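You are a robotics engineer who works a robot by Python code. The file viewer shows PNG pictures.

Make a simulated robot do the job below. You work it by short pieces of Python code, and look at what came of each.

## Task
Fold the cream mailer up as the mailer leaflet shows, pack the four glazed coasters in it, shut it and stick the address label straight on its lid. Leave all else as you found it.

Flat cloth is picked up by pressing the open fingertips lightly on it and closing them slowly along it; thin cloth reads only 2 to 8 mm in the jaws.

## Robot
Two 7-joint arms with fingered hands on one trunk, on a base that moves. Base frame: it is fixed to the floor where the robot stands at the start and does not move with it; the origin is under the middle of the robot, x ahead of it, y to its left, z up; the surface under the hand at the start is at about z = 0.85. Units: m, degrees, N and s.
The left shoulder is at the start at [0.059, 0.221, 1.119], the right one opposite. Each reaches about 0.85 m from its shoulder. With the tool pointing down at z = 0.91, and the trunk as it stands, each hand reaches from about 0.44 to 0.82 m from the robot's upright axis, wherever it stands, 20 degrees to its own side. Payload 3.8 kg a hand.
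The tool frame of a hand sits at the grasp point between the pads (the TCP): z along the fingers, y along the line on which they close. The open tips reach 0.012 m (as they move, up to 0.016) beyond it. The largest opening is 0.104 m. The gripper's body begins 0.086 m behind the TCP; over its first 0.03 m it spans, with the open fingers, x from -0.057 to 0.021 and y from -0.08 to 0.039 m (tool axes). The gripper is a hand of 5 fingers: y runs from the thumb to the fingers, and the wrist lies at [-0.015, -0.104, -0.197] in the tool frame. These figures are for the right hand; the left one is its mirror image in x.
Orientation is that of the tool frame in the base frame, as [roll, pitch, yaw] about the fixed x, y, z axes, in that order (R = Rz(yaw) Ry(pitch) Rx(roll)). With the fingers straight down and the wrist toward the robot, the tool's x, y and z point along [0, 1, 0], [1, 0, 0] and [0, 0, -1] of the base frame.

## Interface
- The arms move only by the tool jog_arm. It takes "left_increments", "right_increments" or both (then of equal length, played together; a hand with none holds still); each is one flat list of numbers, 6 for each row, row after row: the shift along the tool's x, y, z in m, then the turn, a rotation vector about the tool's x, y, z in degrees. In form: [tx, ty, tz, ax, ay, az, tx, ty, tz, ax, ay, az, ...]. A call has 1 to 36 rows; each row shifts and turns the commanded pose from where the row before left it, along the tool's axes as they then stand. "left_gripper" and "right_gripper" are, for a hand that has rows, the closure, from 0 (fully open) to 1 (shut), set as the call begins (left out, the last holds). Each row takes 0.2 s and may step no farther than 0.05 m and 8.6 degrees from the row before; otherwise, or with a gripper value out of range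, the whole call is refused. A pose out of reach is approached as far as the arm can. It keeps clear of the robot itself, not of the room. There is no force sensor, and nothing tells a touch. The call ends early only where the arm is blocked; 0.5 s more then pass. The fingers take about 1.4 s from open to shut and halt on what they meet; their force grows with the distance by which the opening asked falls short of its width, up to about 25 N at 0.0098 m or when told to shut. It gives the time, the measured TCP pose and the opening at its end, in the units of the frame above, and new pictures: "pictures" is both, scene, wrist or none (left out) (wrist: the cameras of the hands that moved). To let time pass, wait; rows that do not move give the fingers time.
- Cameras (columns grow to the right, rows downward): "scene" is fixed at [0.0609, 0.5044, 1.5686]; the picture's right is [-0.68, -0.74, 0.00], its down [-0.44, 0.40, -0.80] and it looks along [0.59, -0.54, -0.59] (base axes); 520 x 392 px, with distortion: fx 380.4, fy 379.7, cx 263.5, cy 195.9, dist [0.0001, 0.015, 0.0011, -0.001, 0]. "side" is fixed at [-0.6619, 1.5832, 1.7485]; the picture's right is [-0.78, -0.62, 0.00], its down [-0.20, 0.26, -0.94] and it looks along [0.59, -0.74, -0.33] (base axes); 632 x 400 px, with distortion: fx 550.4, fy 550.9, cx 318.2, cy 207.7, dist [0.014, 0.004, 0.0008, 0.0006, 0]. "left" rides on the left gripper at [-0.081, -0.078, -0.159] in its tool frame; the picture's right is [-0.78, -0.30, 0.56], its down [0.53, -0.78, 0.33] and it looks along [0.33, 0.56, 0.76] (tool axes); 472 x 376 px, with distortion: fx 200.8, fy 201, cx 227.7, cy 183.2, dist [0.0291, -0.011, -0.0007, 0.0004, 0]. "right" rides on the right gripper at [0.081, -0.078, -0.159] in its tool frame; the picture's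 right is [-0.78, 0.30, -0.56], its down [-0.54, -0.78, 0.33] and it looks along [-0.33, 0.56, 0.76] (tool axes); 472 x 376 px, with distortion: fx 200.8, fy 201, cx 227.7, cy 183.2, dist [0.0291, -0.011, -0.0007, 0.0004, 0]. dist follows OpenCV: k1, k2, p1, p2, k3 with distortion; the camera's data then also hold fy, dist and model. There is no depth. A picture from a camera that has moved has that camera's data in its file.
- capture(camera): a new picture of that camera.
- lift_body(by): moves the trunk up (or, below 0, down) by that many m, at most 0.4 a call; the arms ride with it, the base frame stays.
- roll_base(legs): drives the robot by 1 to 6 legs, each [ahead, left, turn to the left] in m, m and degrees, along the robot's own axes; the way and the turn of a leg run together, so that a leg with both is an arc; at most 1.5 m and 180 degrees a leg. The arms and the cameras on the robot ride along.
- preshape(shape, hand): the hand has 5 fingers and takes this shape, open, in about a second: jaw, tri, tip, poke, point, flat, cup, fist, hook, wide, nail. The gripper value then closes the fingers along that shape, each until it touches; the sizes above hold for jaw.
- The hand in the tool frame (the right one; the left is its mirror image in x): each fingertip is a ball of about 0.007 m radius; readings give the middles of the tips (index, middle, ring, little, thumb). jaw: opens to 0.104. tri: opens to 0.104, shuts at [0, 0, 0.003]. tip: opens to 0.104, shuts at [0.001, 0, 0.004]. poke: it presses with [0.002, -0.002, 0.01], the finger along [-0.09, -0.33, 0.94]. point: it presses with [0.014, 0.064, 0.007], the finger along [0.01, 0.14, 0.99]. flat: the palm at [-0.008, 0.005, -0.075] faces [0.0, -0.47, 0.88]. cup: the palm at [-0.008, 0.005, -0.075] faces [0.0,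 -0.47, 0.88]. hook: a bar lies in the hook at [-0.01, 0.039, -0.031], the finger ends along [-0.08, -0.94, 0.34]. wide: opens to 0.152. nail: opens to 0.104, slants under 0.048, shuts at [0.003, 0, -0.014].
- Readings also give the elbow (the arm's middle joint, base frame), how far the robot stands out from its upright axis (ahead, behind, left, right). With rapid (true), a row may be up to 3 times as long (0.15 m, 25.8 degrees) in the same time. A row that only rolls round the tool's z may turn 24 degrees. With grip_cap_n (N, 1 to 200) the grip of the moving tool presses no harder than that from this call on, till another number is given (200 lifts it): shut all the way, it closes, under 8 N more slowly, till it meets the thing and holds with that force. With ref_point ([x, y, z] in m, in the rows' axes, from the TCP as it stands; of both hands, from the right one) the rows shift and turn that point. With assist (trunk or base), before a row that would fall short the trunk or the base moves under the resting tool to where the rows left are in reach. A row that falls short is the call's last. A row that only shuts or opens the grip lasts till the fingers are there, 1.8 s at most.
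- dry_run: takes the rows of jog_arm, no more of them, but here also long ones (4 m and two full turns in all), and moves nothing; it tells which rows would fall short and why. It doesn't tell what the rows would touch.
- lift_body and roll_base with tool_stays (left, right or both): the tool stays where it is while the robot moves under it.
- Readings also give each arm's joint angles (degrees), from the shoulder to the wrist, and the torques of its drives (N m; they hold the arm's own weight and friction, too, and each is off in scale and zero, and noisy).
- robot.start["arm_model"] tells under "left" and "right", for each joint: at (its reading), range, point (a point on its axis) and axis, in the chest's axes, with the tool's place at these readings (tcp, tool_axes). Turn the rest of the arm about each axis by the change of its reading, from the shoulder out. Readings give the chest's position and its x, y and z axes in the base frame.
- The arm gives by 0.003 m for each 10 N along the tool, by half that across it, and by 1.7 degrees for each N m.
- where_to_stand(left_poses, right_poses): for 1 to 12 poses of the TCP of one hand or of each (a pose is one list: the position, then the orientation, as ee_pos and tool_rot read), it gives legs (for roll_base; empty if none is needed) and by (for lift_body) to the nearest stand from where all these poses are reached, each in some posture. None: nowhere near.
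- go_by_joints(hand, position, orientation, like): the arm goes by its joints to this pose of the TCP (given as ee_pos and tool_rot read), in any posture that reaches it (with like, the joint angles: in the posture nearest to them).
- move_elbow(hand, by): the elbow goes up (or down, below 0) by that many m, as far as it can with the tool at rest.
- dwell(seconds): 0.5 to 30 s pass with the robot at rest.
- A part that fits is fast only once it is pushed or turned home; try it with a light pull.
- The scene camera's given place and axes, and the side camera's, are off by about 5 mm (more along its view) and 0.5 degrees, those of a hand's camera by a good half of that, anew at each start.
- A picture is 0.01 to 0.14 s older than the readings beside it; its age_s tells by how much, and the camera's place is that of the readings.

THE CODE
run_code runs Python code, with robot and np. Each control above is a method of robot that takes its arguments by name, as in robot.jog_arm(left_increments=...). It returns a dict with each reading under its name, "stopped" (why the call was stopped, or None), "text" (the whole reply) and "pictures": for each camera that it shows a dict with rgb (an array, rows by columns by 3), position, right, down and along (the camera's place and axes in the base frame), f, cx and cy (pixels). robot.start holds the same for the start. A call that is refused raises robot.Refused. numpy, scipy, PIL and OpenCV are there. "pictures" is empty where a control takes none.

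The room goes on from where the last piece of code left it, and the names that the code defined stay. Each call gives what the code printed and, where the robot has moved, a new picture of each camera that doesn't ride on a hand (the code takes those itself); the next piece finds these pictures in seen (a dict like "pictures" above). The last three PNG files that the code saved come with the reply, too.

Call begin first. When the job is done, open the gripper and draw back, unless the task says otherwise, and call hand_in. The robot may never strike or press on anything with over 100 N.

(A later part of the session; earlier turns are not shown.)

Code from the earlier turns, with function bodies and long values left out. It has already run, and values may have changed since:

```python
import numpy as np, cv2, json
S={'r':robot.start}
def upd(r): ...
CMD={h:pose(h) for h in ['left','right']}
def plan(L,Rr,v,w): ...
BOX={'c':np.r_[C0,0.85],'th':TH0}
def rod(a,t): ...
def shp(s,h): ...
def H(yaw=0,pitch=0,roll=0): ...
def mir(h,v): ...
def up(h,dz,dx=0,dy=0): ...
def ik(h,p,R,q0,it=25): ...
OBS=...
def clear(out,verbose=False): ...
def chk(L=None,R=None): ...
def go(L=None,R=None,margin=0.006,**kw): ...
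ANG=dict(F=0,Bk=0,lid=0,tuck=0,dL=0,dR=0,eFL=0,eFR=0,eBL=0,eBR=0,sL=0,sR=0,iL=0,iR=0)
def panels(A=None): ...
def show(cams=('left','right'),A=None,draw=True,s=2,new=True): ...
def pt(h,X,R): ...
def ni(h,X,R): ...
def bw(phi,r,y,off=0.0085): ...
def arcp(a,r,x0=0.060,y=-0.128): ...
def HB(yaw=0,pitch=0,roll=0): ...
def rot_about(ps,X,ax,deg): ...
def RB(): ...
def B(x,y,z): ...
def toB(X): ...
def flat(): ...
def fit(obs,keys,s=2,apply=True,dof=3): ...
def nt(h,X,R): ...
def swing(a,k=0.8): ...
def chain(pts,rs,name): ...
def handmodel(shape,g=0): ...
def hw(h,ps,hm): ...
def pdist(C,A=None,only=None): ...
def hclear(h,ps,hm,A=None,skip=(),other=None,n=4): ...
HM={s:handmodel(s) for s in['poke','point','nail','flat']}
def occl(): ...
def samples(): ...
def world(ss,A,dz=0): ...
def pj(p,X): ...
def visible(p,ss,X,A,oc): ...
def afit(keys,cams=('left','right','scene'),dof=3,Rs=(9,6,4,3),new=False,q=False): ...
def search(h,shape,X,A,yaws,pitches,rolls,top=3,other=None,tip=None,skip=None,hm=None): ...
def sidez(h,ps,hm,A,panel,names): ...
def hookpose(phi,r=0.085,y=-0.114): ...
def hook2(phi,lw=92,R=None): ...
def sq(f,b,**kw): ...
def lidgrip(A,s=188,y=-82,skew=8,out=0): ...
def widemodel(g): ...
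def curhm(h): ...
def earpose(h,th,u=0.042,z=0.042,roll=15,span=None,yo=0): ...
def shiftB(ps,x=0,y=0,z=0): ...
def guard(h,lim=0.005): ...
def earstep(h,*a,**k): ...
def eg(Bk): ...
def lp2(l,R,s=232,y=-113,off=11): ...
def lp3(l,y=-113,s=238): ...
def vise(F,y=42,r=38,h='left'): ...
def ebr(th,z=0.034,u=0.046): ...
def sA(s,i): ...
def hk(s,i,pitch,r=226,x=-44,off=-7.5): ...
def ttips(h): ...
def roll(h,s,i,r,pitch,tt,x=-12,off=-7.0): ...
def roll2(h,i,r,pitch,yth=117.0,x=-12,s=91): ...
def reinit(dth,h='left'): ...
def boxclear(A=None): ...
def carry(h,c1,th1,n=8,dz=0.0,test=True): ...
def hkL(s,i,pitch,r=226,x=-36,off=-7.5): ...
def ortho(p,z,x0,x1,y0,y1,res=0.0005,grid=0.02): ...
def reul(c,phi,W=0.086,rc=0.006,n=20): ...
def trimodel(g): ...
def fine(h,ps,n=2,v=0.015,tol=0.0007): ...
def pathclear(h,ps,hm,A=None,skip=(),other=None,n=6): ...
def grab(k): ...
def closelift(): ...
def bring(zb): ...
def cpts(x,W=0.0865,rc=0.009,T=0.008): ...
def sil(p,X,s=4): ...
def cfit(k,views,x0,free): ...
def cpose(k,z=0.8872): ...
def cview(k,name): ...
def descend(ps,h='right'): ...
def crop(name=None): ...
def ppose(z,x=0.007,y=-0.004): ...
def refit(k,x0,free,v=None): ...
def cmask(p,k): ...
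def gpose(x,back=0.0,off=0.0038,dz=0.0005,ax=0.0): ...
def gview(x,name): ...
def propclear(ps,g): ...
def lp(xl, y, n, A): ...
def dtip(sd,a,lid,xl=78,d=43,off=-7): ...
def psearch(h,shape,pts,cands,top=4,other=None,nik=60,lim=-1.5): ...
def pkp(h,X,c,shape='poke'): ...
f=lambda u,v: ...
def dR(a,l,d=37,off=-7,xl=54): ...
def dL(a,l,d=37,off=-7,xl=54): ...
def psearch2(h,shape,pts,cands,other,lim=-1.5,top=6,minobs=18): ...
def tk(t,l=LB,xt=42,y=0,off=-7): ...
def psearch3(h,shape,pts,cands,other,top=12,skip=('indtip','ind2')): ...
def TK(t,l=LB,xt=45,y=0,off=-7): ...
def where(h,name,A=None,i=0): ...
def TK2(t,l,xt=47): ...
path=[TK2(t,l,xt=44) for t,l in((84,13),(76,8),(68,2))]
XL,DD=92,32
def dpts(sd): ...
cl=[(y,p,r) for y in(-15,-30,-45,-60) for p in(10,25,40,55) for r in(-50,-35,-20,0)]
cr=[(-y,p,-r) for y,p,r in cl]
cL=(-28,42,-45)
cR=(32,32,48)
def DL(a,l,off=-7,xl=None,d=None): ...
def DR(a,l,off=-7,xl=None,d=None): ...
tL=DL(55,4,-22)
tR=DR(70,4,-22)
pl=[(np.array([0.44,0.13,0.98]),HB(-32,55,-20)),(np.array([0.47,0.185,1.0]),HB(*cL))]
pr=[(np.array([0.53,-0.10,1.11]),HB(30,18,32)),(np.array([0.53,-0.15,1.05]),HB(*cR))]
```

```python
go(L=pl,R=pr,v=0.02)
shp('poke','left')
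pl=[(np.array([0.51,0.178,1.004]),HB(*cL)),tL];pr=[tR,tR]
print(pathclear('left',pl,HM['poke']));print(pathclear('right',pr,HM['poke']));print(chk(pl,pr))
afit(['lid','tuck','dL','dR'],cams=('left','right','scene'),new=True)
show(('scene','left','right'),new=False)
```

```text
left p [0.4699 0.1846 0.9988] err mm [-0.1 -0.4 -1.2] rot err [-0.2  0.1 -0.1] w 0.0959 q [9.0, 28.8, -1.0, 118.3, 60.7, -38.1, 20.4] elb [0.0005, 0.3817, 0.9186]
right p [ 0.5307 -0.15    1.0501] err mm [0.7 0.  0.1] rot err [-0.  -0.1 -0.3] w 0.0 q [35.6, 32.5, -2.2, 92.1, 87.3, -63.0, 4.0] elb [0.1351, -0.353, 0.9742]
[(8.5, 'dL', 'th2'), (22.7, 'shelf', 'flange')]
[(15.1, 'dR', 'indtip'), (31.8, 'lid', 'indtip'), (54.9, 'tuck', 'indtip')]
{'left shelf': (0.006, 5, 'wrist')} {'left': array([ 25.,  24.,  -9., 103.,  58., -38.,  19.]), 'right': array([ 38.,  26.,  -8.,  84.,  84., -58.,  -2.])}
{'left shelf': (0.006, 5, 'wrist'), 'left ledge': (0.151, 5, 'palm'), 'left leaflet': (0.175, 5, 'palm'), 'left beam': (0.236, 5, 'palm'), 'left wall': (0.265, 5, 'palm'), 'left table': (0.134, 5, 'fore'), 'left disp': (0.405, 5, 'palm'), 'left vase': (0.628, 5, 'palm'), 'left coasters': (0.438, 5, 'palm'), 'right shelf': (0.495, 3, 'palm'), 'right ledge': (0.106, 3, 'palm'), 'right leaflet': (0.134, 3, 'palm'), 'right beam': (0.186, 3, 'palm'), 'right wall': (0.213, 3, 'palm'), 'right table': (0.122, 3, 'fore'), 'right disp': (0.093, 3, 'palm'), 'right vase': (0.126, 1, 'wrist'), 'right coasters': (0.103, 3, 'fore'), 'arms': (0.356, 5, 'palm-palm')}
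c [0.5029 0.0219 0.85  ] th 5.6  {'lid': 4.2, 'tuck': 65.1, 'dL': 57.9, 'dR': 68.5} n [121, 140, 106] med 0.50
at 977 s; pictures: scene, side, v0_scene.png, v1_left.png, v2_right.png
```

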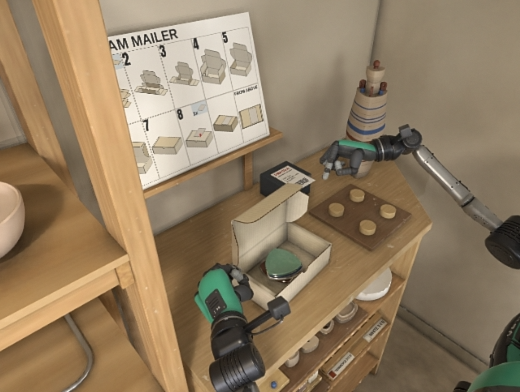

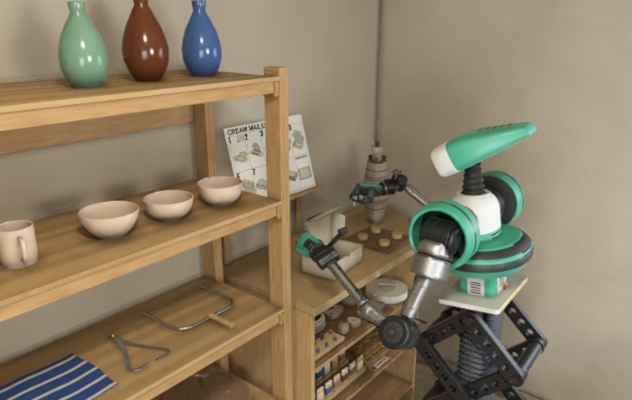

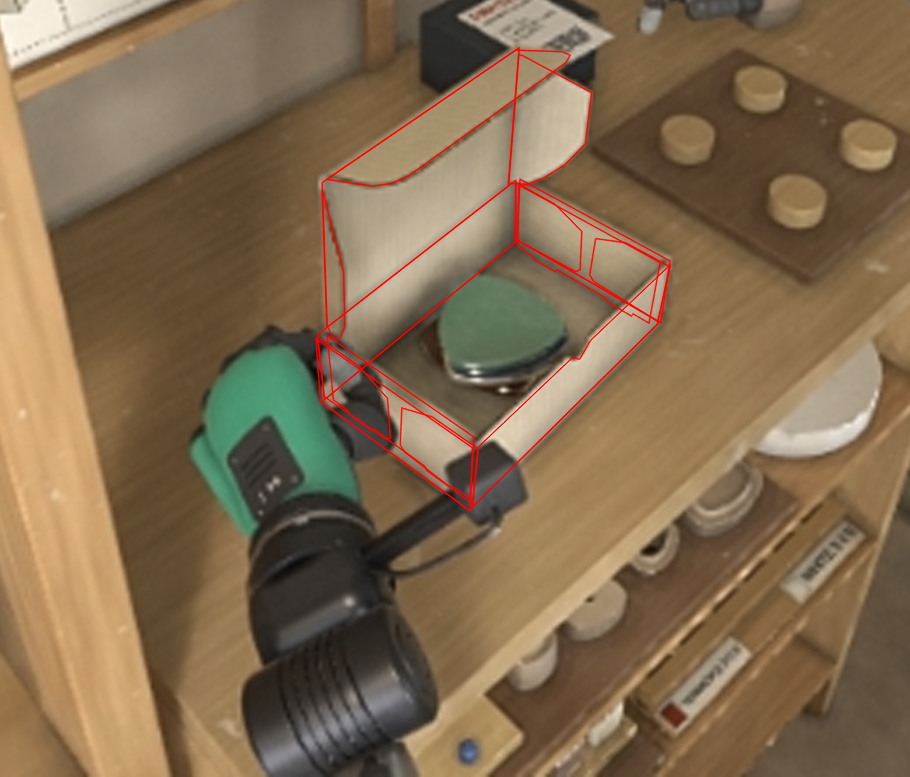

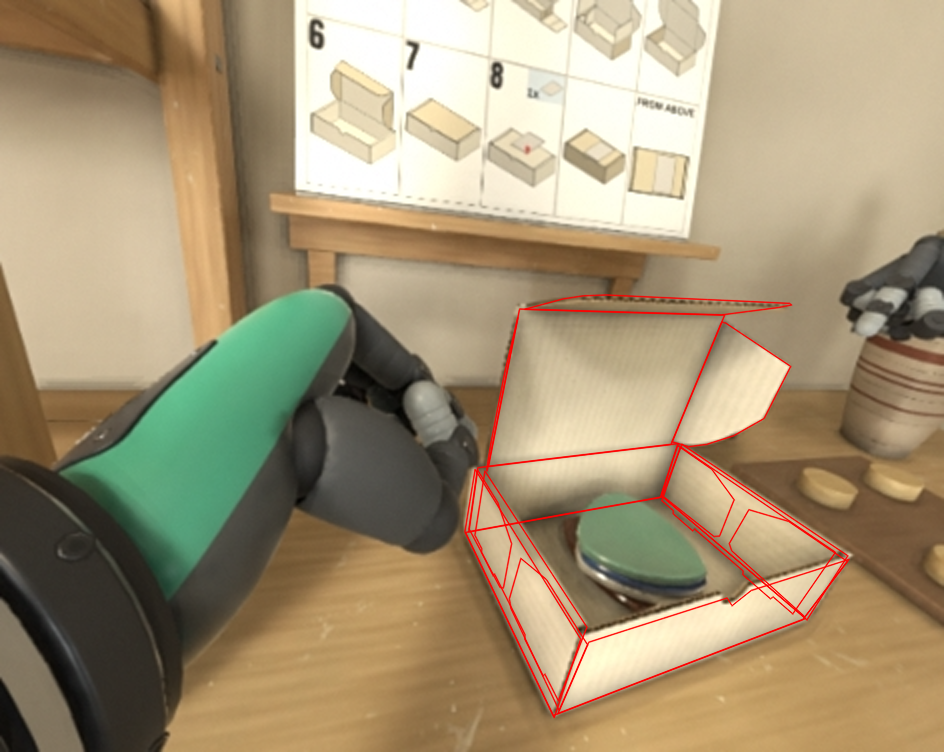

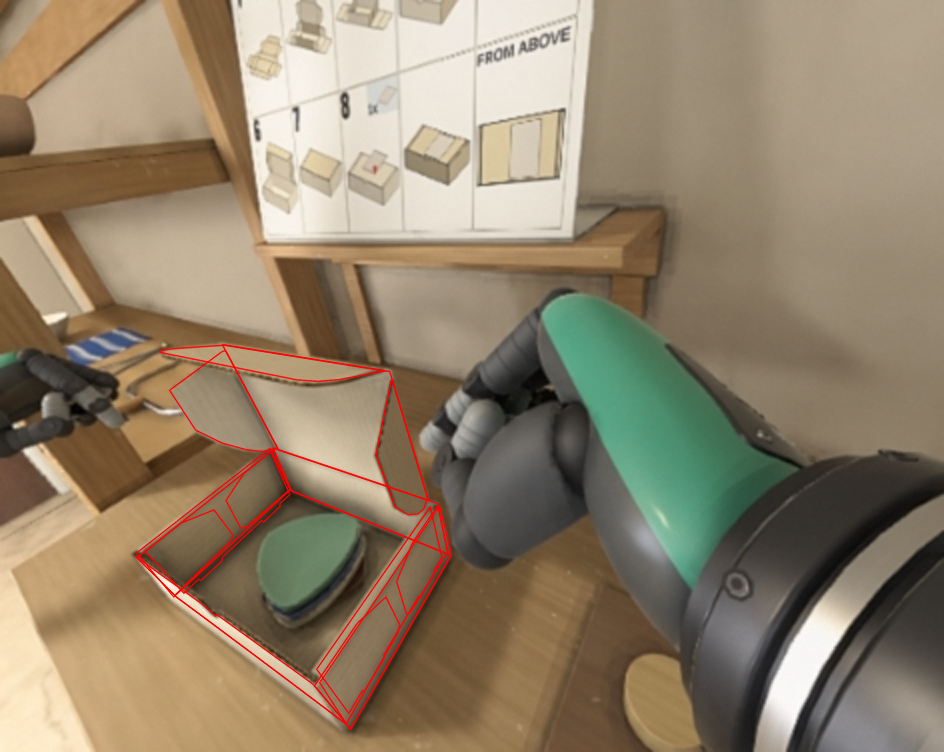

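```python
print(ttips('left'))
go(gl=1.0);go(gl=1.0)
print(ttips('left'));print(ttips('right'))
for c in [(-20,48,-38),(-22,52,-45),(-25,55,-45),(-15,45,-45),(-20,55,-55),(-28,52,-40)]:
    cL=c;t=DL(55,4,-15)
    w=clear(plan(t,None,0.02,6))
    print(c,w['left shelf'],[hclear('left',DL(a,l),HM['poke'],{'lid':l,'dL':a},('indtip',),None,1) for a,l in((55,4),(70,4),(88,4),(88,58))],np.round(ik('left',*DL(88,58),S['r']['left_joint angles'],60)[0]))
```

```text
[[-0.0019  0.0042  0.0038]
 [ 0.0091 -0.0037 -0.0433]
 [ 0.0258 -0.0066 -0.0499]
 [ 0.0375 -0.0081 -0.0563]
 [-0.0106  0.0002 -0.0392]]
left p [0.4699 0.1847 0.9986] err mm [-0.1 -0.3 -1.4] rot err [0.  0.1 0. ] w 0.0002 q [9.0, 28.8, -1.0, 118.3, 60.7, -38.1, 20.4] elb [0.0005, 0.3817, 0.9186]
left p [0.47   0.1847 0.9986] err mm [ 0.  -0.3 -1.4] rot err [0.  0.1 0. ] w 0.0002 q [9.0, 28.8, -1.0, 118.3, 60.7, -38.1, 20.4] elb [0.0005, 0.3817, 0.9186]
[[-0.0021  0.0016  0.0027]
 [ 0.0095 -0.0033 -0.0465]
 [ 0.0247 -0.0067 -0.0551]
 [ 0.0381 -0.0074 -0.0625]
 [-0.0058 -0.0034 -0.0409]]
[[ 0.0025 -0.001   0.0028]
 [-0.008  -0.0043 -0.0473]
 [-0.0253 -0.0075 -0.0554]
 [-0.0373 -0.009  -0.0613]
 [ 0.0051 -0.0028 -0.0418]]
(-20, 48, -38) (0.049, 0, 'flange') [[(0.5, 'dL', 'th2')], [(2.1, 'dL', 'th2')], [(3.4, 'dL', 'ind2')], [(3.5, 'dL', 'ind2')]] [ -1.   9.  -9. 120.  25. -26.  23.]
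(-22, 52, -45) (0.049, 0, 'flange') [[(0.7, 'dL', 'th2')], [(2.4, 'dL', 'th2')], [(4.1, 'dL', 'ind2')], [(4.2, 'dL', 'ind2')]] [ -3.   8.  -8. 118.  31. -20.  22.]
(-25, 55, -45) (0.048, 0, 'flange') [[(1.0, 'dL', 'th2')], [(2.8, 'dL', 'th2')], [(4.2, 'dL', 'ind2')], [(4.3, 'dL', 'ind2')]] [ -3.  10.  -9. 117.  36. -16.  19.]
(-15, 45, -45) (0.05, 0, 'flange') [[(0.0, 'dL', 'th2')], [(1.3, 'dL', 'th2')], [(3.9, 'dL', 'ind2')], [(4.1, 'dL', 'ind2')]] [ -2.   4.  -7. 121.  20. -28.  29.]
(-20, 55, -55) (0.051, 0, 'flange') [[(0.8, 'dL', 'th2')], [(2.1, 'dL', 'th2')], [(4.8, 'dL', 'ind2')], [(5.0, 'dL', 'ind2')]] [ -5.   1.  -7. 117.  29. -17.  26.]
(-28, 52, -40) (0.043, 3, 'wrist') [[(1.1, 'dL', 'th2')], [(3.5, 'dL', 'ind2')], [(3.7, 'dL', 'ind2')], [(3.8, 'dL', 'ind2')]] [  0.  17. -10. 117.  43. -20.  15.]
at 978 s; pictures: scene, side
```

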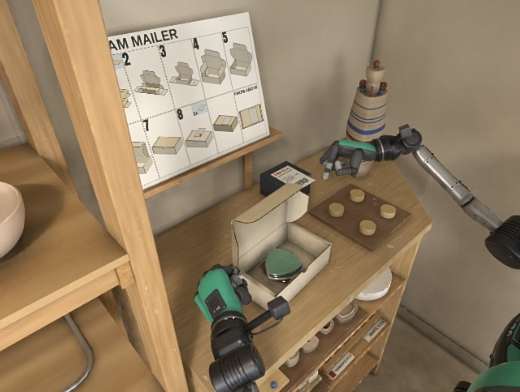

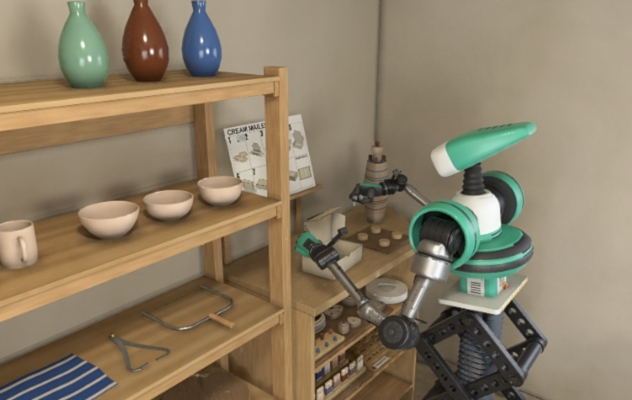

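```python
cL=(-28,52,-42);BOX['c']=np.array([0.5035,0.021,0.85]);BOX['th']=5.4
tL=DL(56,4,-17);tR=DR(69,4,-17)
pl=[(np.array([0.50,0.175,1.003]),HB(*cL)),tL];pr=[(tR[0]+np.array([-0.01,-0.015,0.015]),tR[1]),tR]
print(pathclear('left',pl,HM['poke']));print(pathclear('right',pr,HM['poke']));print(chk(pl,pr)['left shelf'])
go(L=pl,R=pr,v=0.015)
go(L=[DL(56,4),DL(68,5),DL(78,6),DL(88,7)],R=[DR(69,4),DR(74,5),DR(80,6),DR(88,7)],v=0.004)
ANG.update(dL=84,dR=84,lid=7)
afit(['lid','tuck','dL','dR'],cams=('left','right','scene'),new=True)
print(where('left','dL'),where('right','dR'),ttips('left')[0],ttips('right')[0])
show(('scene','left','right'),new=False)
```

```text
[(3.6, 'dL', 'th2'), (29.2, 'lid', 'indtip'), (45.4, 'shelf', 'palm')]
[(9.8, 'dR', 'indtip'), (28.8, 'lid', 'indtip'), (51.8, 'tuck', 'indtip')]
{} {'left': array([ 18.,  17.,  -7., 108.,  46., -29.,  19.]), 'right': array([ 38.,  26.,  -8.,  85.,  84., -58.,  -1.])}
(0.041, 5, 'wrist')
left p [0.539  0.1579 1.0044] err mm [0.7 0.3 0.3] rot err [-0.1 -0.2 -0.1] w 0.0002 q [17.8, 17.6, -7.5, 107.8, 46.5, -28.7, 19.1] elb [0.0497, 0.3289, 0.9043]
right p [ 0.5573 -0.1023  1.0052] err mm [0.3 1.2 0.6] rot err [-0.  -0.1  0.1] w 0.0 q [37.9, 26.0, -7.9, 85.0, 83.9, -58.3, -1.1] elb [0.1522, -0.318, 0.9632]
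left p [0.5216 0.1325 1.0028] err mm [1.2 0.3 1. ] rot err [-0.2 -0.2 -0.1] w 0.0002 q [14.2, 13.3, -8.0, 112.2, 39.7, -30.1, 21.1] elb [0.0295, 0.3052, 0.8969]
right p [ 0.5424 -0.0847  1.0028] err mm [0.3 1.  0.3] rot err [-0.1 -0.   0.1] w 0.0 q [34.8, 25.8, -8.7, 90.1, 81.7, -56.5, 2.2] elb [0.1384, -0.3186, 0.9546]
c [0.5031 0.0219 0.85  ] th 5.7  {'lid': 7.5, 'tuck': 67.0, 'dL': 88.5, 'dR': 90.0} n [94, 132, 88] med 0.48
[221.4 125.7  -6.9] [ 220.9 -126.5   -9. ] [-0.0021  0.0016  0.0027] [0.0018 0.0021 0.0027]
at 982 s; pictures: scene, side, v0_scene.png, v1_left.png, v2_right.png
```

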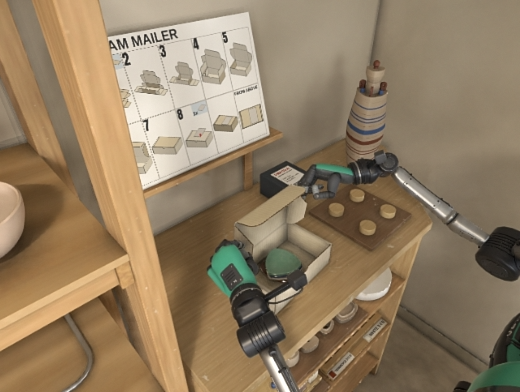

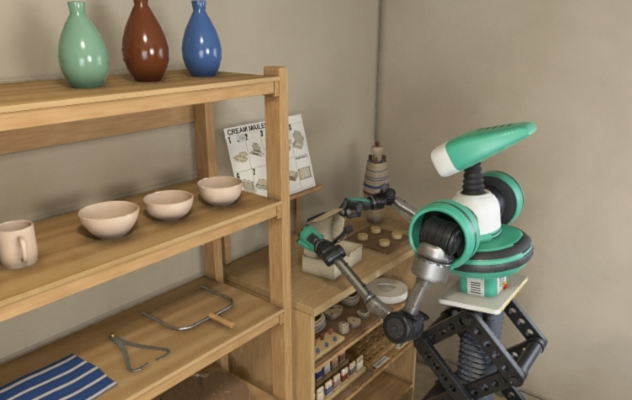

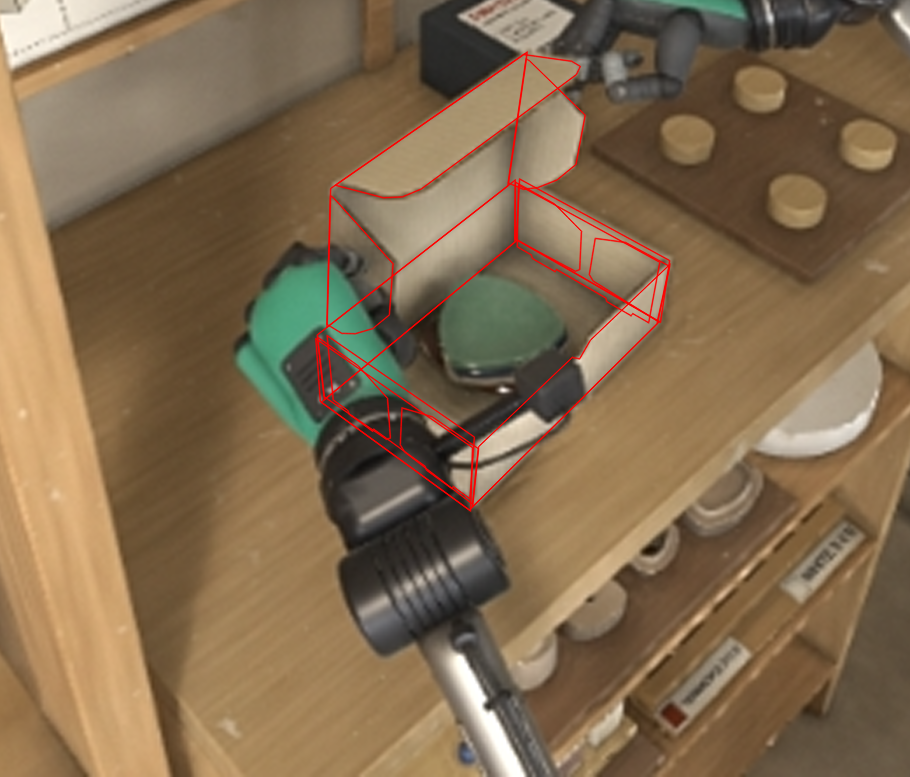

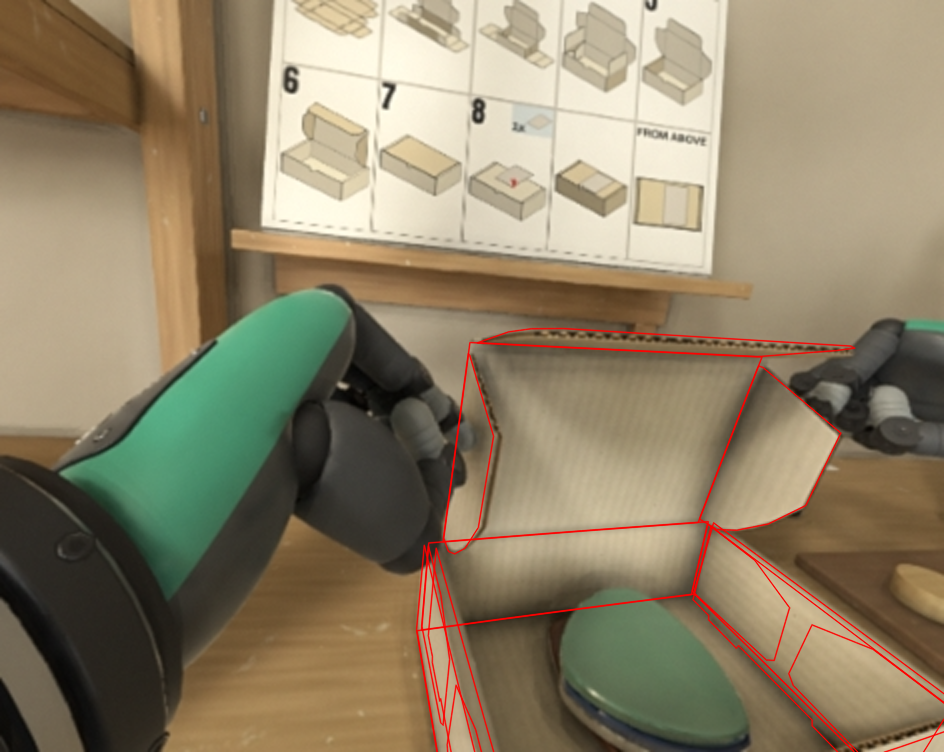

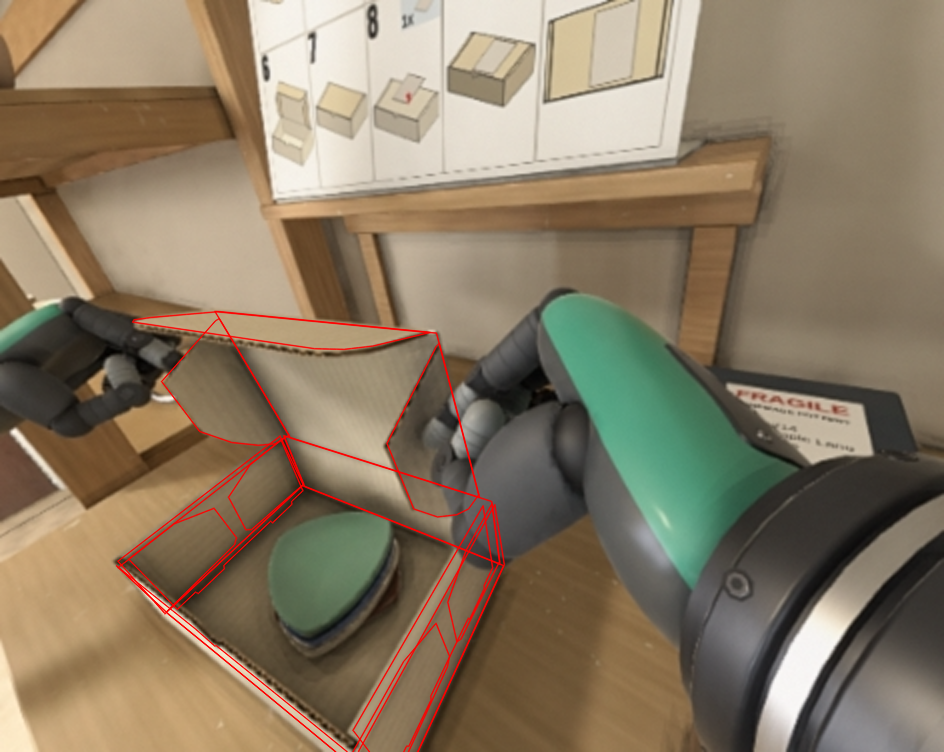

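```python
def swing(ls,aL=88,aR=87.5,v=0.005):
    go(L=[DL(aL,l) for l in ls],R=[DR(aR,l) for l in ls],v=v)
    ANG.update(lid=ls[-1])
    afit(['lid','tuck','dL','dR'],cams=('left','right','scene'),new=True)
    print(where('left','dL'),where('right','dR'),ttips('left')[0],ttips('right')[0])
    show(('scene','left','right'),new=False)
BOX['c']=np.array([0.5035,0.021,0.85]);BOX['th']=5.4
swing([12,18,24])
```

```text
left p [0.4967 0.1299 0.9858] err mm [ 0.6 -0.  -0.7] rot err [-0.2 -0.2 -0.1] w 0.0002 q [8.7, 13.8, -8.0, 115.8, 39.6, -27.9, 20.5] elb [0.0041, 0.3084, 0.8916]
right p [ 0.5188 -0.0874  0.9858] err mm [ 0.9  0.8 -1.4] rot err [-0.  -0.1  0. ] w 0.0 q [28.7, 27.0, -6.9, 95.5, 82.1, -55.4, 2.0] elb [0.1145, -0.3274, 0.9441]
c [0.5045 0.0233 0.85  ] th 4.9  {'lid': 21.2, 'tuck': 79.8, 'dL': 84.0, 'dR': 96.6} n [80, 99, 81] med 0.73
[217.2 134.2  -1.5] [ 218.  -134.3  -15.3] [-0.0015  0.0018  0.0045] [ 0.0029 -0.0022  0.0022]
at 984 s; pictures: scene, side, v0_scene.png, v1_left.png, v2_right.png
```

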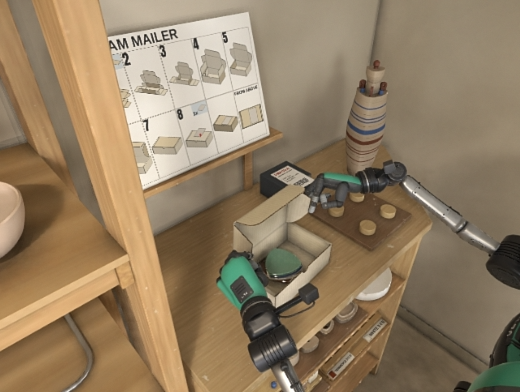

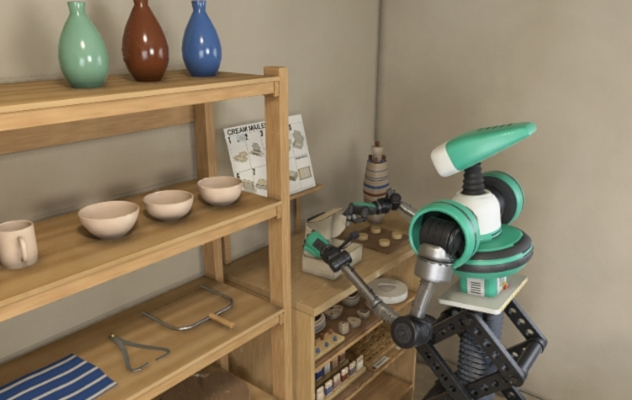

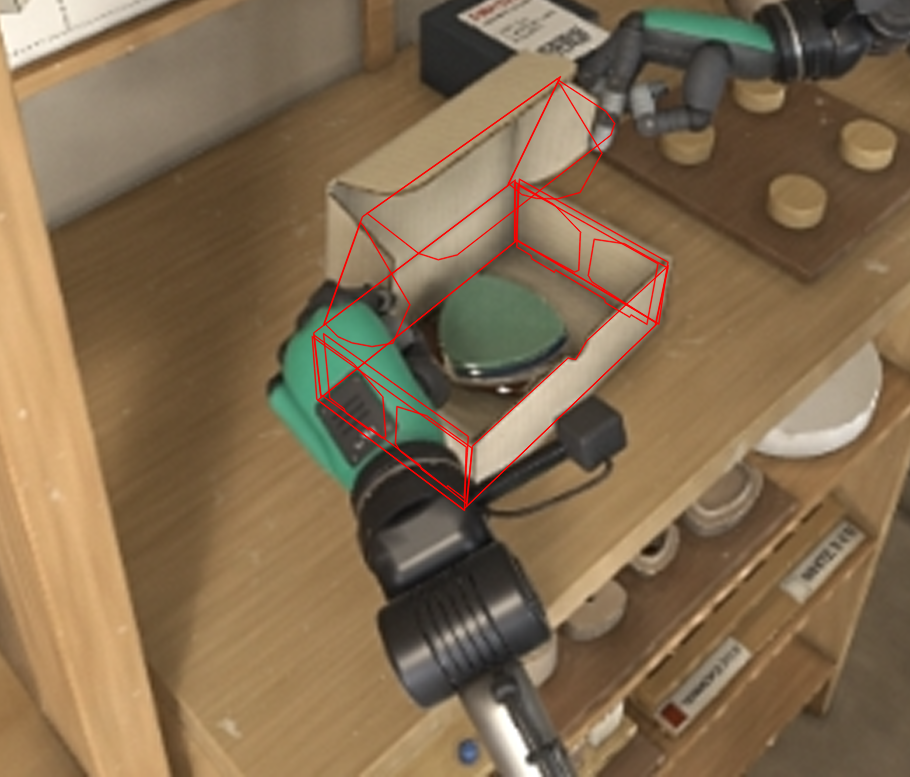

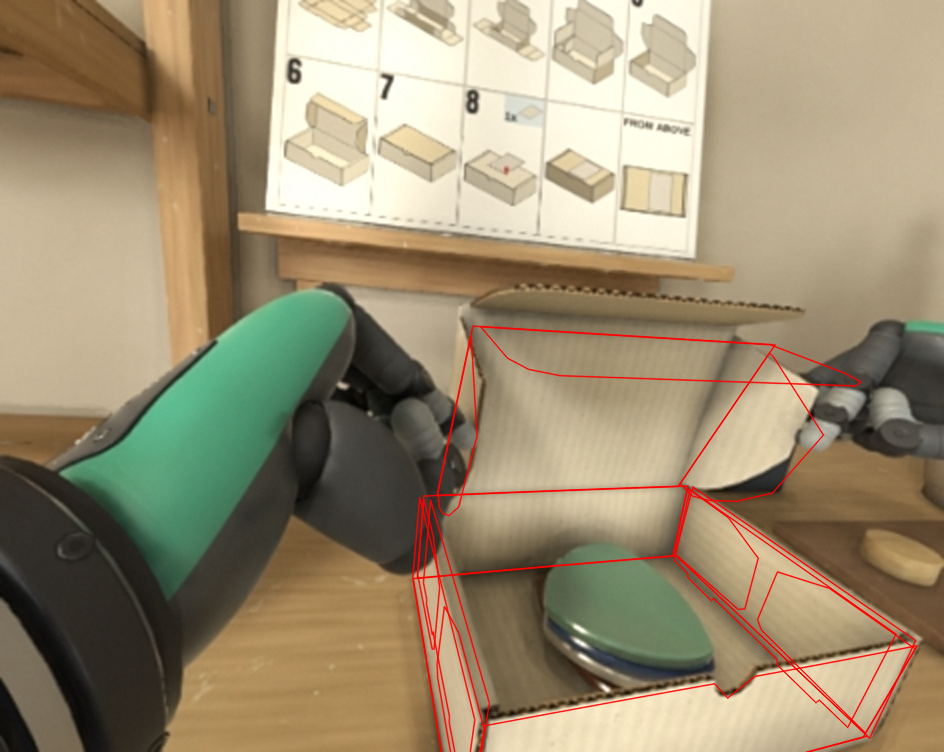

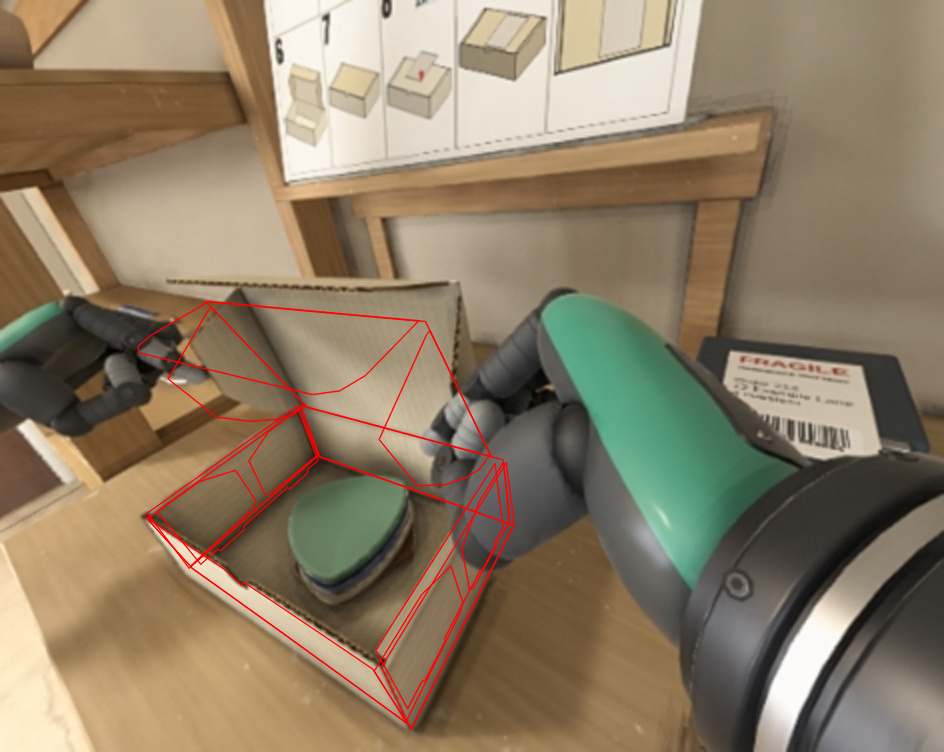

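```python
ey=RB()[:,1];ex=RB()[:,0]
go(L=(CMD['left'][0]+ey*0.035,CMD['left'][1]),R=(CMD['right'][0]-ey*0.035,CMD['right'][1]),v=0.008)
ANG.update(lid=6,tuck=66,dL=64,dR=68);BOX['c']=np.array([0.5035,0.021,0.85]);BOX['th']=5.4
afit(['lid','tuck','dL','dR'],cams=('left','right','scene'),new=True)
show(('left','right'),new=False)
```

```text
left p [0.4943 0.164  0.9854] err mm [ 1.2 -0.8 -1.1] rot err [-0.2 -0.2 -0.1] w 0.0002 q [7.7, 20.8, -5.7, 115.7, 47.6, -25.9, 19.5] elb [-0.0009, 0.3421, 0.9025]
right p [ 0.52   -0.1227  0.9875] err mm [-0.8  0.4  0.3] rot err [-0.  -0.1  0.1] w 0.0 q [28.6, 29.0, -3.7, 93.0, 86.3, -58.2, -1.6] elb [0.1129, -0.3389, 0.9476]
c [0.5043 0.0229 0.85  ] th 5.3  {'lid': 4.4, 'tuck': 65.7, 'dL': 67.0, 'dR': 66.7} n [99, 130, 106] med 0.42
at 985 s; pictures: scene, side, v0_left.png, v1_right.png
```

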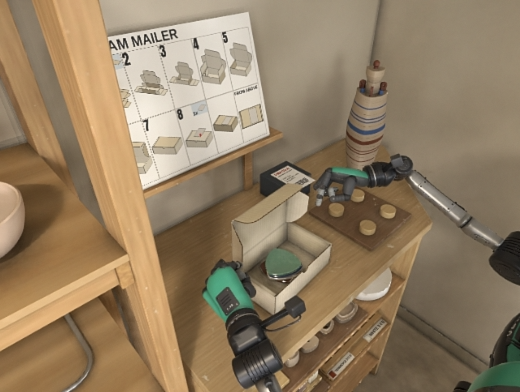

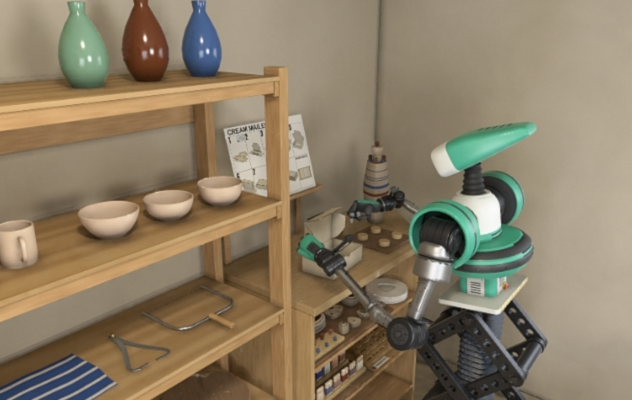

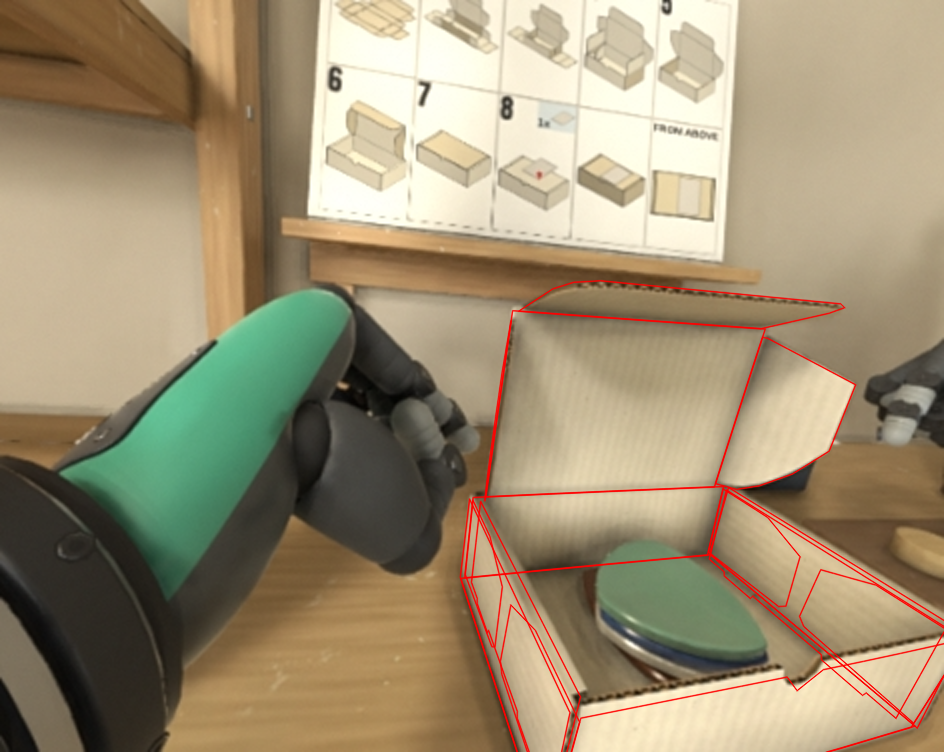

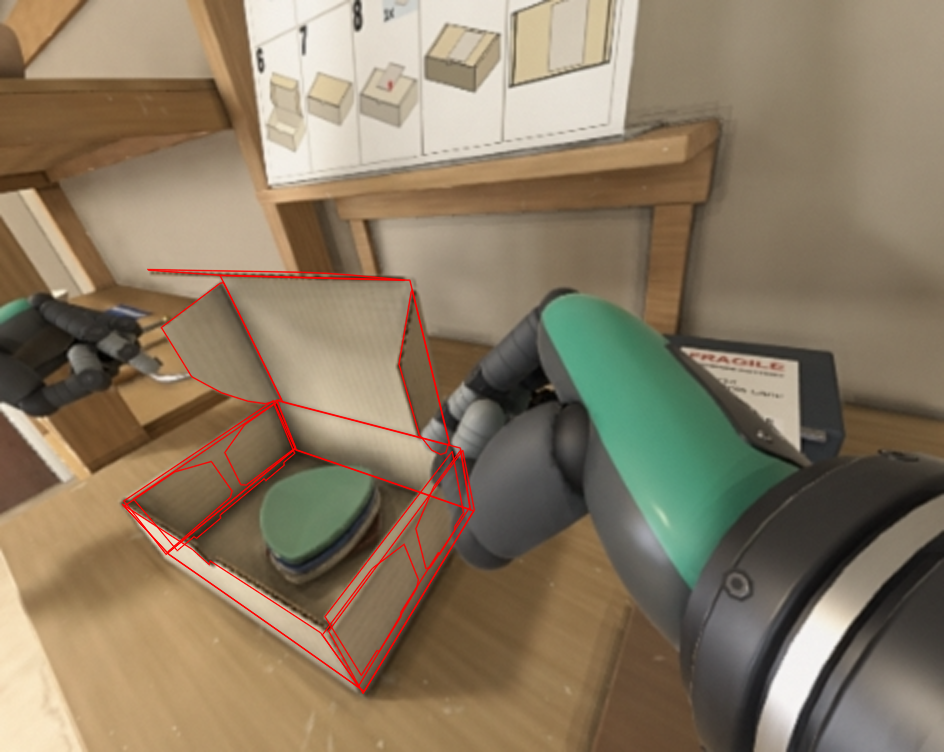

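```python
pl=[(np.array([0.49,0.175,1.04]),HB(-30,40,-25)),(np.array([0.52,0.165,1.10]),HB(-40,18,0))]
pr=[(np.array([0.52,-0.135,1.04]),HB(35,28,30)),(np.array([0.54,-0.115,1.10]),HB(40,18,0))]
print(pathclear('left',pl,HM['poke']));print(pathclear('right',pr,HM['poke']));w=chk(pl,pr);print(sorted((v[0],k) for k,v in w.items())[:4])
go(L=pl,R=pr,v=0.025)
for h in('left','right'): print(hclear(h,CMD[h],handmodel('tip',0)))
shp('tip','left');shp('tip','right')
go(gl=0.6,gr=0.6);go(gl=0.6,gr=0.6)
print(ttips('left'));print(ttips('right'))
```

```text
[(18.3, 'dL', 'indtip'), (37.6, 'shelf', 'flange'), (45.4, 'tuck', 'indtip')]
[(21.9, 'dR', 'indtip'), (48.1, 'tuck', 'indtip'), (69.4, 'lid', 'ind2')]
{'left shelf': (0.013, 7, 'wrist')} {'left': array([ 61.,  35., -27., 101.,  60., -76.,   2.]), 'right': array([ 61.,  36., -24.,  95.,  68., -77., -11.])}
[(0.013, 'left shelf'), (0.115, 'right coasters'), (0.118, 'right disp'), (0.122, 'right ledge')]
left p [0.5204 0.165  1.1006] err mm [0.4 0.  0.6] rot err [-0.  -0.   0.1] w 0.0002 q [60.7, 34.6, -26.7, 101.4, 59.5, -76.2, 1.9] elb [0.1769, 0.4024, 1.0488]
right p [ 0.5401 -0.1137  1.1009] err mm [0.1 1.3 0.9] rot err [-0.2  0.1  0.1] w 0.0 q [61.2, 35.4, -23.6, 95.0, 67.9, -76.9, -10.5] elb [0.2048, -0.3547, 1.0546]
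[(41.6, 'shelf', 'flange'), (61.8, 'tuck', 'indtip'), (67.1, 'lid', 'indtip'), (73.1, 'dL', 'indtip')]
[(59.6, 'tuck', 'indtip'), (67.1, 'lid', 'indtip'), (73.0, 'dR', 'indtip'), (112.6, 'ledge', 'indtip')]
left p [0.519  0.1651 1.1011] err mm [-1.   0.1  1.1] rot err [-0.  -0.   0.1] w 0.0383 q [60.7, 34.6, -26.7, 101.6, 59.5, -76.3, 2.0] elb [0.1769, 0.4024, 1.0488]
right p [ 0.5399 -0.1138  1.1006] err mm [-0.1  1.2  0.6] rot err [-0.1 -0.   0. ] w 0.0405 q [61.1, 35.4, -23.5, 95.0, 68.0, -76.8, -10.5] elb [0.2048, -0.3547, 1.0546]
left p [0.519  0.1651 1.1011] err mm [-1.   0.1  1.1] rot err [-0.  -0.   0.1] w 0.0421 q [60.7, 34.6, -26.7, 101.6, 59.5, -76.3, 2.0] elb [0.1769, 0.4024, 1.0488]
right p [ 0.5399 -0.1138  1.1006] err mm [-0.1  1.2  0.6] rot err [-0.1 -0.   0. ] w 0.0403 q [61.1, 35.4, -23.5, 95.0, 68.0, -76.8, -10.5] elb [0.2048, -0.3547, 1.0546]
[[-0.0005  0.0274  0.0045]
 [ 0.0095 -0.0033 -0.0465]
 [ 0.0244 -0.0071 -0.0557]
 [ 0.0365 -0.0082 -0.061 ]
 [-0.0005 -0.0282  0.0031]]
[[ 0.0007  0.0284  0.0046]
 [-0.008  -0.0043 -0.0473]
 [-0.0241 -0.0071 -0.0548]
 [-0.0374 -0.0081 -0.0626]
 [-0.001  -0.0284  0.003 ]]
at 992 s; pictures: scene, side
```

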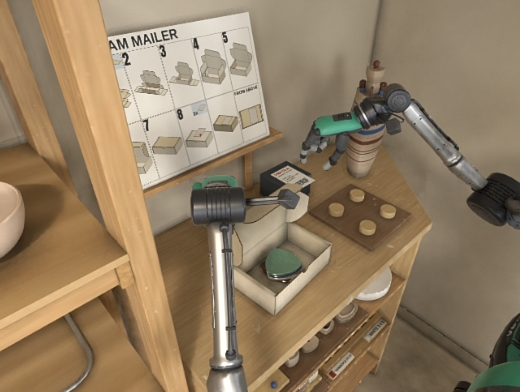

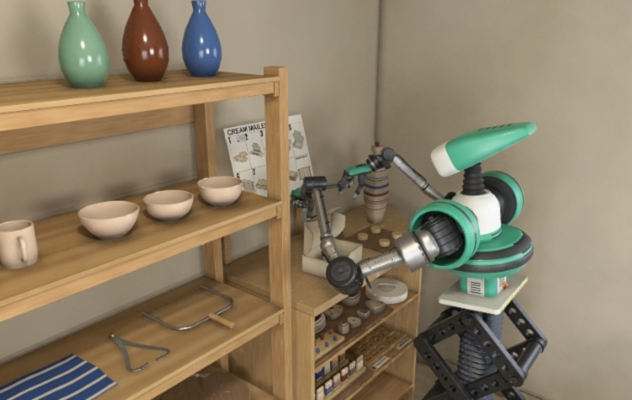

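```python
HT=handmodel('tip',0.6)
TT={h:(ttips(h)[4].copy(),ttips(h)[0].copy()) for h in('left','right')}
def corner(h,l,a=88,xt=88,d=28,dx=0,psi=0,gap=0,gapi=0):
    sd='L' if h=='left' else 'R';s=1 if h=='left' else -1
    T,A=dtip(sd,a,l,xl=xt,d=d,off=-7-gap);t0,i0=TT[h];D=np.linalg.norm(i0-t0)
    lo,hi=0,100
    for _ in range(30):
        m=(lo+hi)/2;I=lp(xt+dx,s*m,8.5+gapi,A)
        if np.linalg.norm(I-T)>D: lo=m
        else: hi=m
    u=(I-T)/np.linalg.norm(I-T);z=lp(0,0,0,A)-lp(100,0,0,A);z-=u*(u@z);z/=np.linalg.norm(z)
    z=rod(u,np.radians(psi*s))@z
    Fw=np.c_[np.cross(u,z),u,z]
    ut=(i0-t0)/D;zt=np.array([0,0,1.])-ut*ut[2];zt/=np.linalg.norm(zt);Ft=np.c_[np.cross(ut,zt),ut,zt]
    R=Fw@Ft.T;return (T-R@t0,R)
def rep(h,l,**k):
    ps=corner(h,l,**k);a=k.get('a',88);A={'lid':l,'dL':a,'dR':a}
    q,e=ik(h,*ps,S['r'][h+'_joint angles'],60)
    cl=hclear(h,ps,HT,A,('indtip','thtip'),None,30)
    print(h[0],l,k,np.round(ps[0],3),cl[:2],[c for c in cl if c[1] in OBS][:1],np.round(q).astype(int).tolist(),round(e,3))
print(sorted(set(HT[0])))
for h in('left','right'):
    for l,dx,psi in((4,0,0),(4,-8,0),(4,-15,0),(4,-8,-10),(4,-8,10),(30,-8,0),(55,-8,0),(55,0,0),(55,10,0)):
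        rep(h,l,dx=dx,psi=psi)
```

```text
['cam', 'flange', 'ind0', 'ind1', 'ind2', 'indtip', 'lit0', 'lit1', 'lit2', 'littip', 'mid0', 'mid1', 'mid2', 'midtip', 'palm', 'ring0', 'ring1', 'ring2', 'ringtip', 'th0', 'th1', 'th2', 'thtip']
l 4 {'dx': 0, 'psi': 0} [0.554 0.112 1.005] [(-8.5, 'lid', 'mid2'), (-6.9, 'tuck', 'mid2')] [(85.1, 'ledge', 'lit0')] [68, 22, -40, 79, 59, -79, -11] 0.0
l 4 {'dx': -8, 'psi': 0} [0.554 0.112 1.001] [(-7.8, 'lid', 'mid2'), (-6.3, 'tuck', 'mid2')] [(75.4, 'ledge', 'lit0')] [74, 19, -44, 71, 58, -84, -10] 0.0
l 4 {'dx': -15, 'psi': 0} [0.554 0.113 0.997] [(-6.3, 'dL', 'th1'), (-5.8, 'tuck', 'th1')] [(67.5, 'ledge', 'lit0')] [78, 14, -47, 63, 57, -89, -10] 0.0
l 4 {'dx': -8, 'psi': -10} [0.554 0.113 1.001] [(-3.2, 'lid', 'mid2'), (-1.1, 'dL', 'mid2')] [(65.6, 'ledge', 'lit0')] [75, 17, -41, 63, 64, -86, -12] 0.0
l 4 {'dx': -8, 'psi': 10} [0.554 0.112 1.001] [(-10.0, 'tuck', 'th0'), (-8.0, 'lid', 'mid2')] [(86.6, 'ledge', 'lit0')] [73, 20, -47, 78, 51, -84, -9] 0.0
l 30 {'dx': -8, 'psi': 0} [0.517 0.109 0.987] [(-7.8, 'lid', 'mid2'), (-6.3, 'tuck', 'mid2')] [(128.7, 'table', 'th2')] [55, 31, -43, 107, 36, -70, -1] 0.0
l 55 {'dx': -8, 'psi': 0} [0.49  0.106 0.96 ] [(-7.8, 'lid', 'mid2'), (-6.3, 'tuck', 'mid2')] [(92.5, 'table', 'th2')] [32, 35, -42, 121, 0, -50, 6] 0.0
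l 55 {'dx': 0, 'psi': 0} [0.487 0.106 0.962] [(-8.5, 'lid', 'mid2'), (-6.9, 'tuck', 'mid2')] [(91.7, 'table', 'th2')] [23, 34, -35, 121, 1, -37, -1] 0.0
l 55 {'dx': 10, 'psi': 0} [0.483 0.107 0.965] [(-8.5, 'tuck', 'mid1'), (-7.4, 'lid', 'mid1')] [(90.6, 'table', 'th2')] [14, 32, -28, 120, 9, -20, -13] 0.0
r 4 {'dx': 0, 'psi': 0} [ 0.568 -0.055  1.005] [(-8.5, 'lid', 'mid2'), (-7.6, 'tuck', 'mid2')] [(69.3, 'ledge', 'lit0')] [69, 23, -38, 74, 64, -79, -21] 0.0
r 4 {'dx': -8, 'psi': 0} [ 0.569 -0.055  1.001] [(-8.4, 'lid', 'mid2'), (-7.3, 'tuck', 'mid2')] [(61.7, 'ledge', 'lit0')] [74, 20, -42, 67, 62, -85, -20] 0.0
r 4 {'dx': -15, 'psi': 0} [ 0.569 -0.056  0.997] [(-7.4, 'dR', 'th1'), (-6.8, 'tuck', 'th1')] [(55.1, 'ledge', 'lit0')] [79, 16, -46, 60, 60, -89, -20] 0.0
r 4 {'dx': -8, 'psi': -10} [ 0.569 -0.055  1.001] [(-4.1, 'lid', 'mid2'), (-1.9, 'dR', 'th1')] [(49.6, 'ledge', 'lit0')] [77, 17, -40, 56, 68, -87, -22] 0.0
r 4 {'dx': -8, 'psi': 10} [ 0.568 -0.055  1.001] [(-11.0, 'tuck', 'th0'), (-7.4, 'lid', 'mid1')] [(75.0, 'ledge', 'lit0')] [72, 22, -45, 76, 55, -82, -19] 0.0
r 30 {'dx': -8, 'psi': 0} [ 0.532 -0.058  0.987] [(-8.4, 'lid', 'mid2'), (-7.3, 'tuck', 'mid2')] [(128.1, 'table', 'th2')] [52, 34, -37, 105, 45, -66, -13] 0.0
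r 55 {'dx': -8, 'psi': 0} [ 0.505 -0.061  0.959] [(-8.4, 'lid', 'mid2'), (-7.3, 'tuck', 'mid2')] [(91.6, 'table', 'th2')] [25, 37, -31, 120, 16, -40, -11] 0.0
r 55 {'dx': 0, 'psi': 0} [ 0.502 -0.061  0.962] [(-8.5, 'lid', 'mid2'), (-7.6, 'tuck', 'mid2')] [(90.9, 'table', 'th2')] [19, 36, -25, 119, 27, -29, -24] 0.0
r 55 {'dx': 10, 'psi': 0} [ 0.498 -0.063  0.964] [(-8.8, 'tuck', 'mid1'), (-7.6, 'lid', 'mid1')] [(81.1, 'coasters', 'flange')] [16, 40, -24, 116, 50, -14, -44] 0.0
at 992 s; pictures: none, as the robot has not moved
```

```python
HJ6=handmodel('jaw',0.58)
TTtip=dict(TT)
TTjaw={h:(mir(h,np.array([0,-0.0287,0.002])),mir(h,np.array([0.006,0.0277,0.0036]))) for h in TT}
import itertools
for nm,hm,tt in(('tip',HT,TTtip),('jaw',HJ6,TTjaw)):
    TT=tt;res=[]
    for xt,d,dx,psi in itertools.product((88,95,102),(22,28,34),(-12,-6,0,6,12),(-20,-10,0,10)):
        if xt>122-(d-3)*18/51-9: continue
        m=1e9
        for a in(67,88):
            ps=corner('right',4,a=a,xt=xt,d=d,dx=dx,psi=psi)
            c=hclear('right',ps,hm,{'lid':4,'dR':a},('indtip','thtip','ind2','th2'),None,1)[0]
            c2=hclear('right',ps,hm,{'lid':4,'dR':a},('indtip','thtip'),None,1)[0]
            sc=min(c[0],c2[0]+2)
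            if sc<m:m=sc;cc=(a,c,c2)
        res.append((m,xt,d,dx,psi,cc))
    res.sort(key=lambda t:-t[0])
    for r_ in res[:8]: print(nm,r_)
```

```text
tip (0.7, 95, 28, -12, -20, (67, (2.3, 'dR', 'th1'), (-1.3, 'lid', 'ind2')))
tip (0.7, 102, 28, -12, -20, (67, (4.6, 'lid', 'mid2'), (-1.3, 'lid', 'ind2')))
tip (0.30000000000000004, 102, 22, -12, -20, (67, (4.2, 'dR', 'th1'), (-1.7, 'lid', 'ind2')))
tip (-0.10000000000000009, 88, 22, -6, -20, (67, (2.3, 'dR', 'th1'), (-2.1, 'lid', 'ind2')))
tip (-0.10000000000000009, 95, 22, -6, -20, (67, (2.9, 'dR', 'th1'), (-2.1, 'lid', 'ind2')))
tip (-0.10000000000000009, 102, 22, -6, -20, (67, (3.6, 'lid', 'ind1'), (-2.1, 'lid', 'ind2')))
tip (-0.2, 88, 28, -12, -20, (88, (-0.2, 'dR', 'th1'), (-1.1, 'dR', 'th2')))
tip (-0.6, 95, 22, -12, -20, (88, (-0.6, 'dR', 'th1'), (-1.4, 'dR', 'th2')))
jaw (3.8, 88, 22, 6, -20, (67, (6.2, 'dR', 'th1'), (1.8, 'dR', 'th2')))
jaw (3.8, 88, 22, 12, -20, (88, (5.6, 'lid', 'ind1'), (1.8, 'lid', 'ind2')))
jaw (3.8, 95, 22, 6, -20, (67, (6.5, 'dR', 'th1'), (1.8, 'dR', 'th2')))
jaw (3.8, 95, 22, 12, -20, (88, (5.6, 'lid', 'ind1'), (1.8, 'lid', 'ind2')))
jaw (3.8, 102, 22, 6, -20, (67, (6.9, 'lid', 'ind1'), (1.8, 'dR', 'th2')))
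jaw (3.8, 102, 22, 12, -20, (88, (7.3, 'lid', 'ind1'), (1.8, 'lid', 'ind2')))
jaw (3.7, 88, 28, 6, -20, (67, (6.1, 'dR', 'th1'), (1.7, 'dR', 'th2')))
jaw (3.7, 88, 28, 12, -20, (88, (5.1, 'lid', 'ind1'), (1.7, 'lid', 'ind2')))
at 992 s; pictures: none, as the robot has not moved
```

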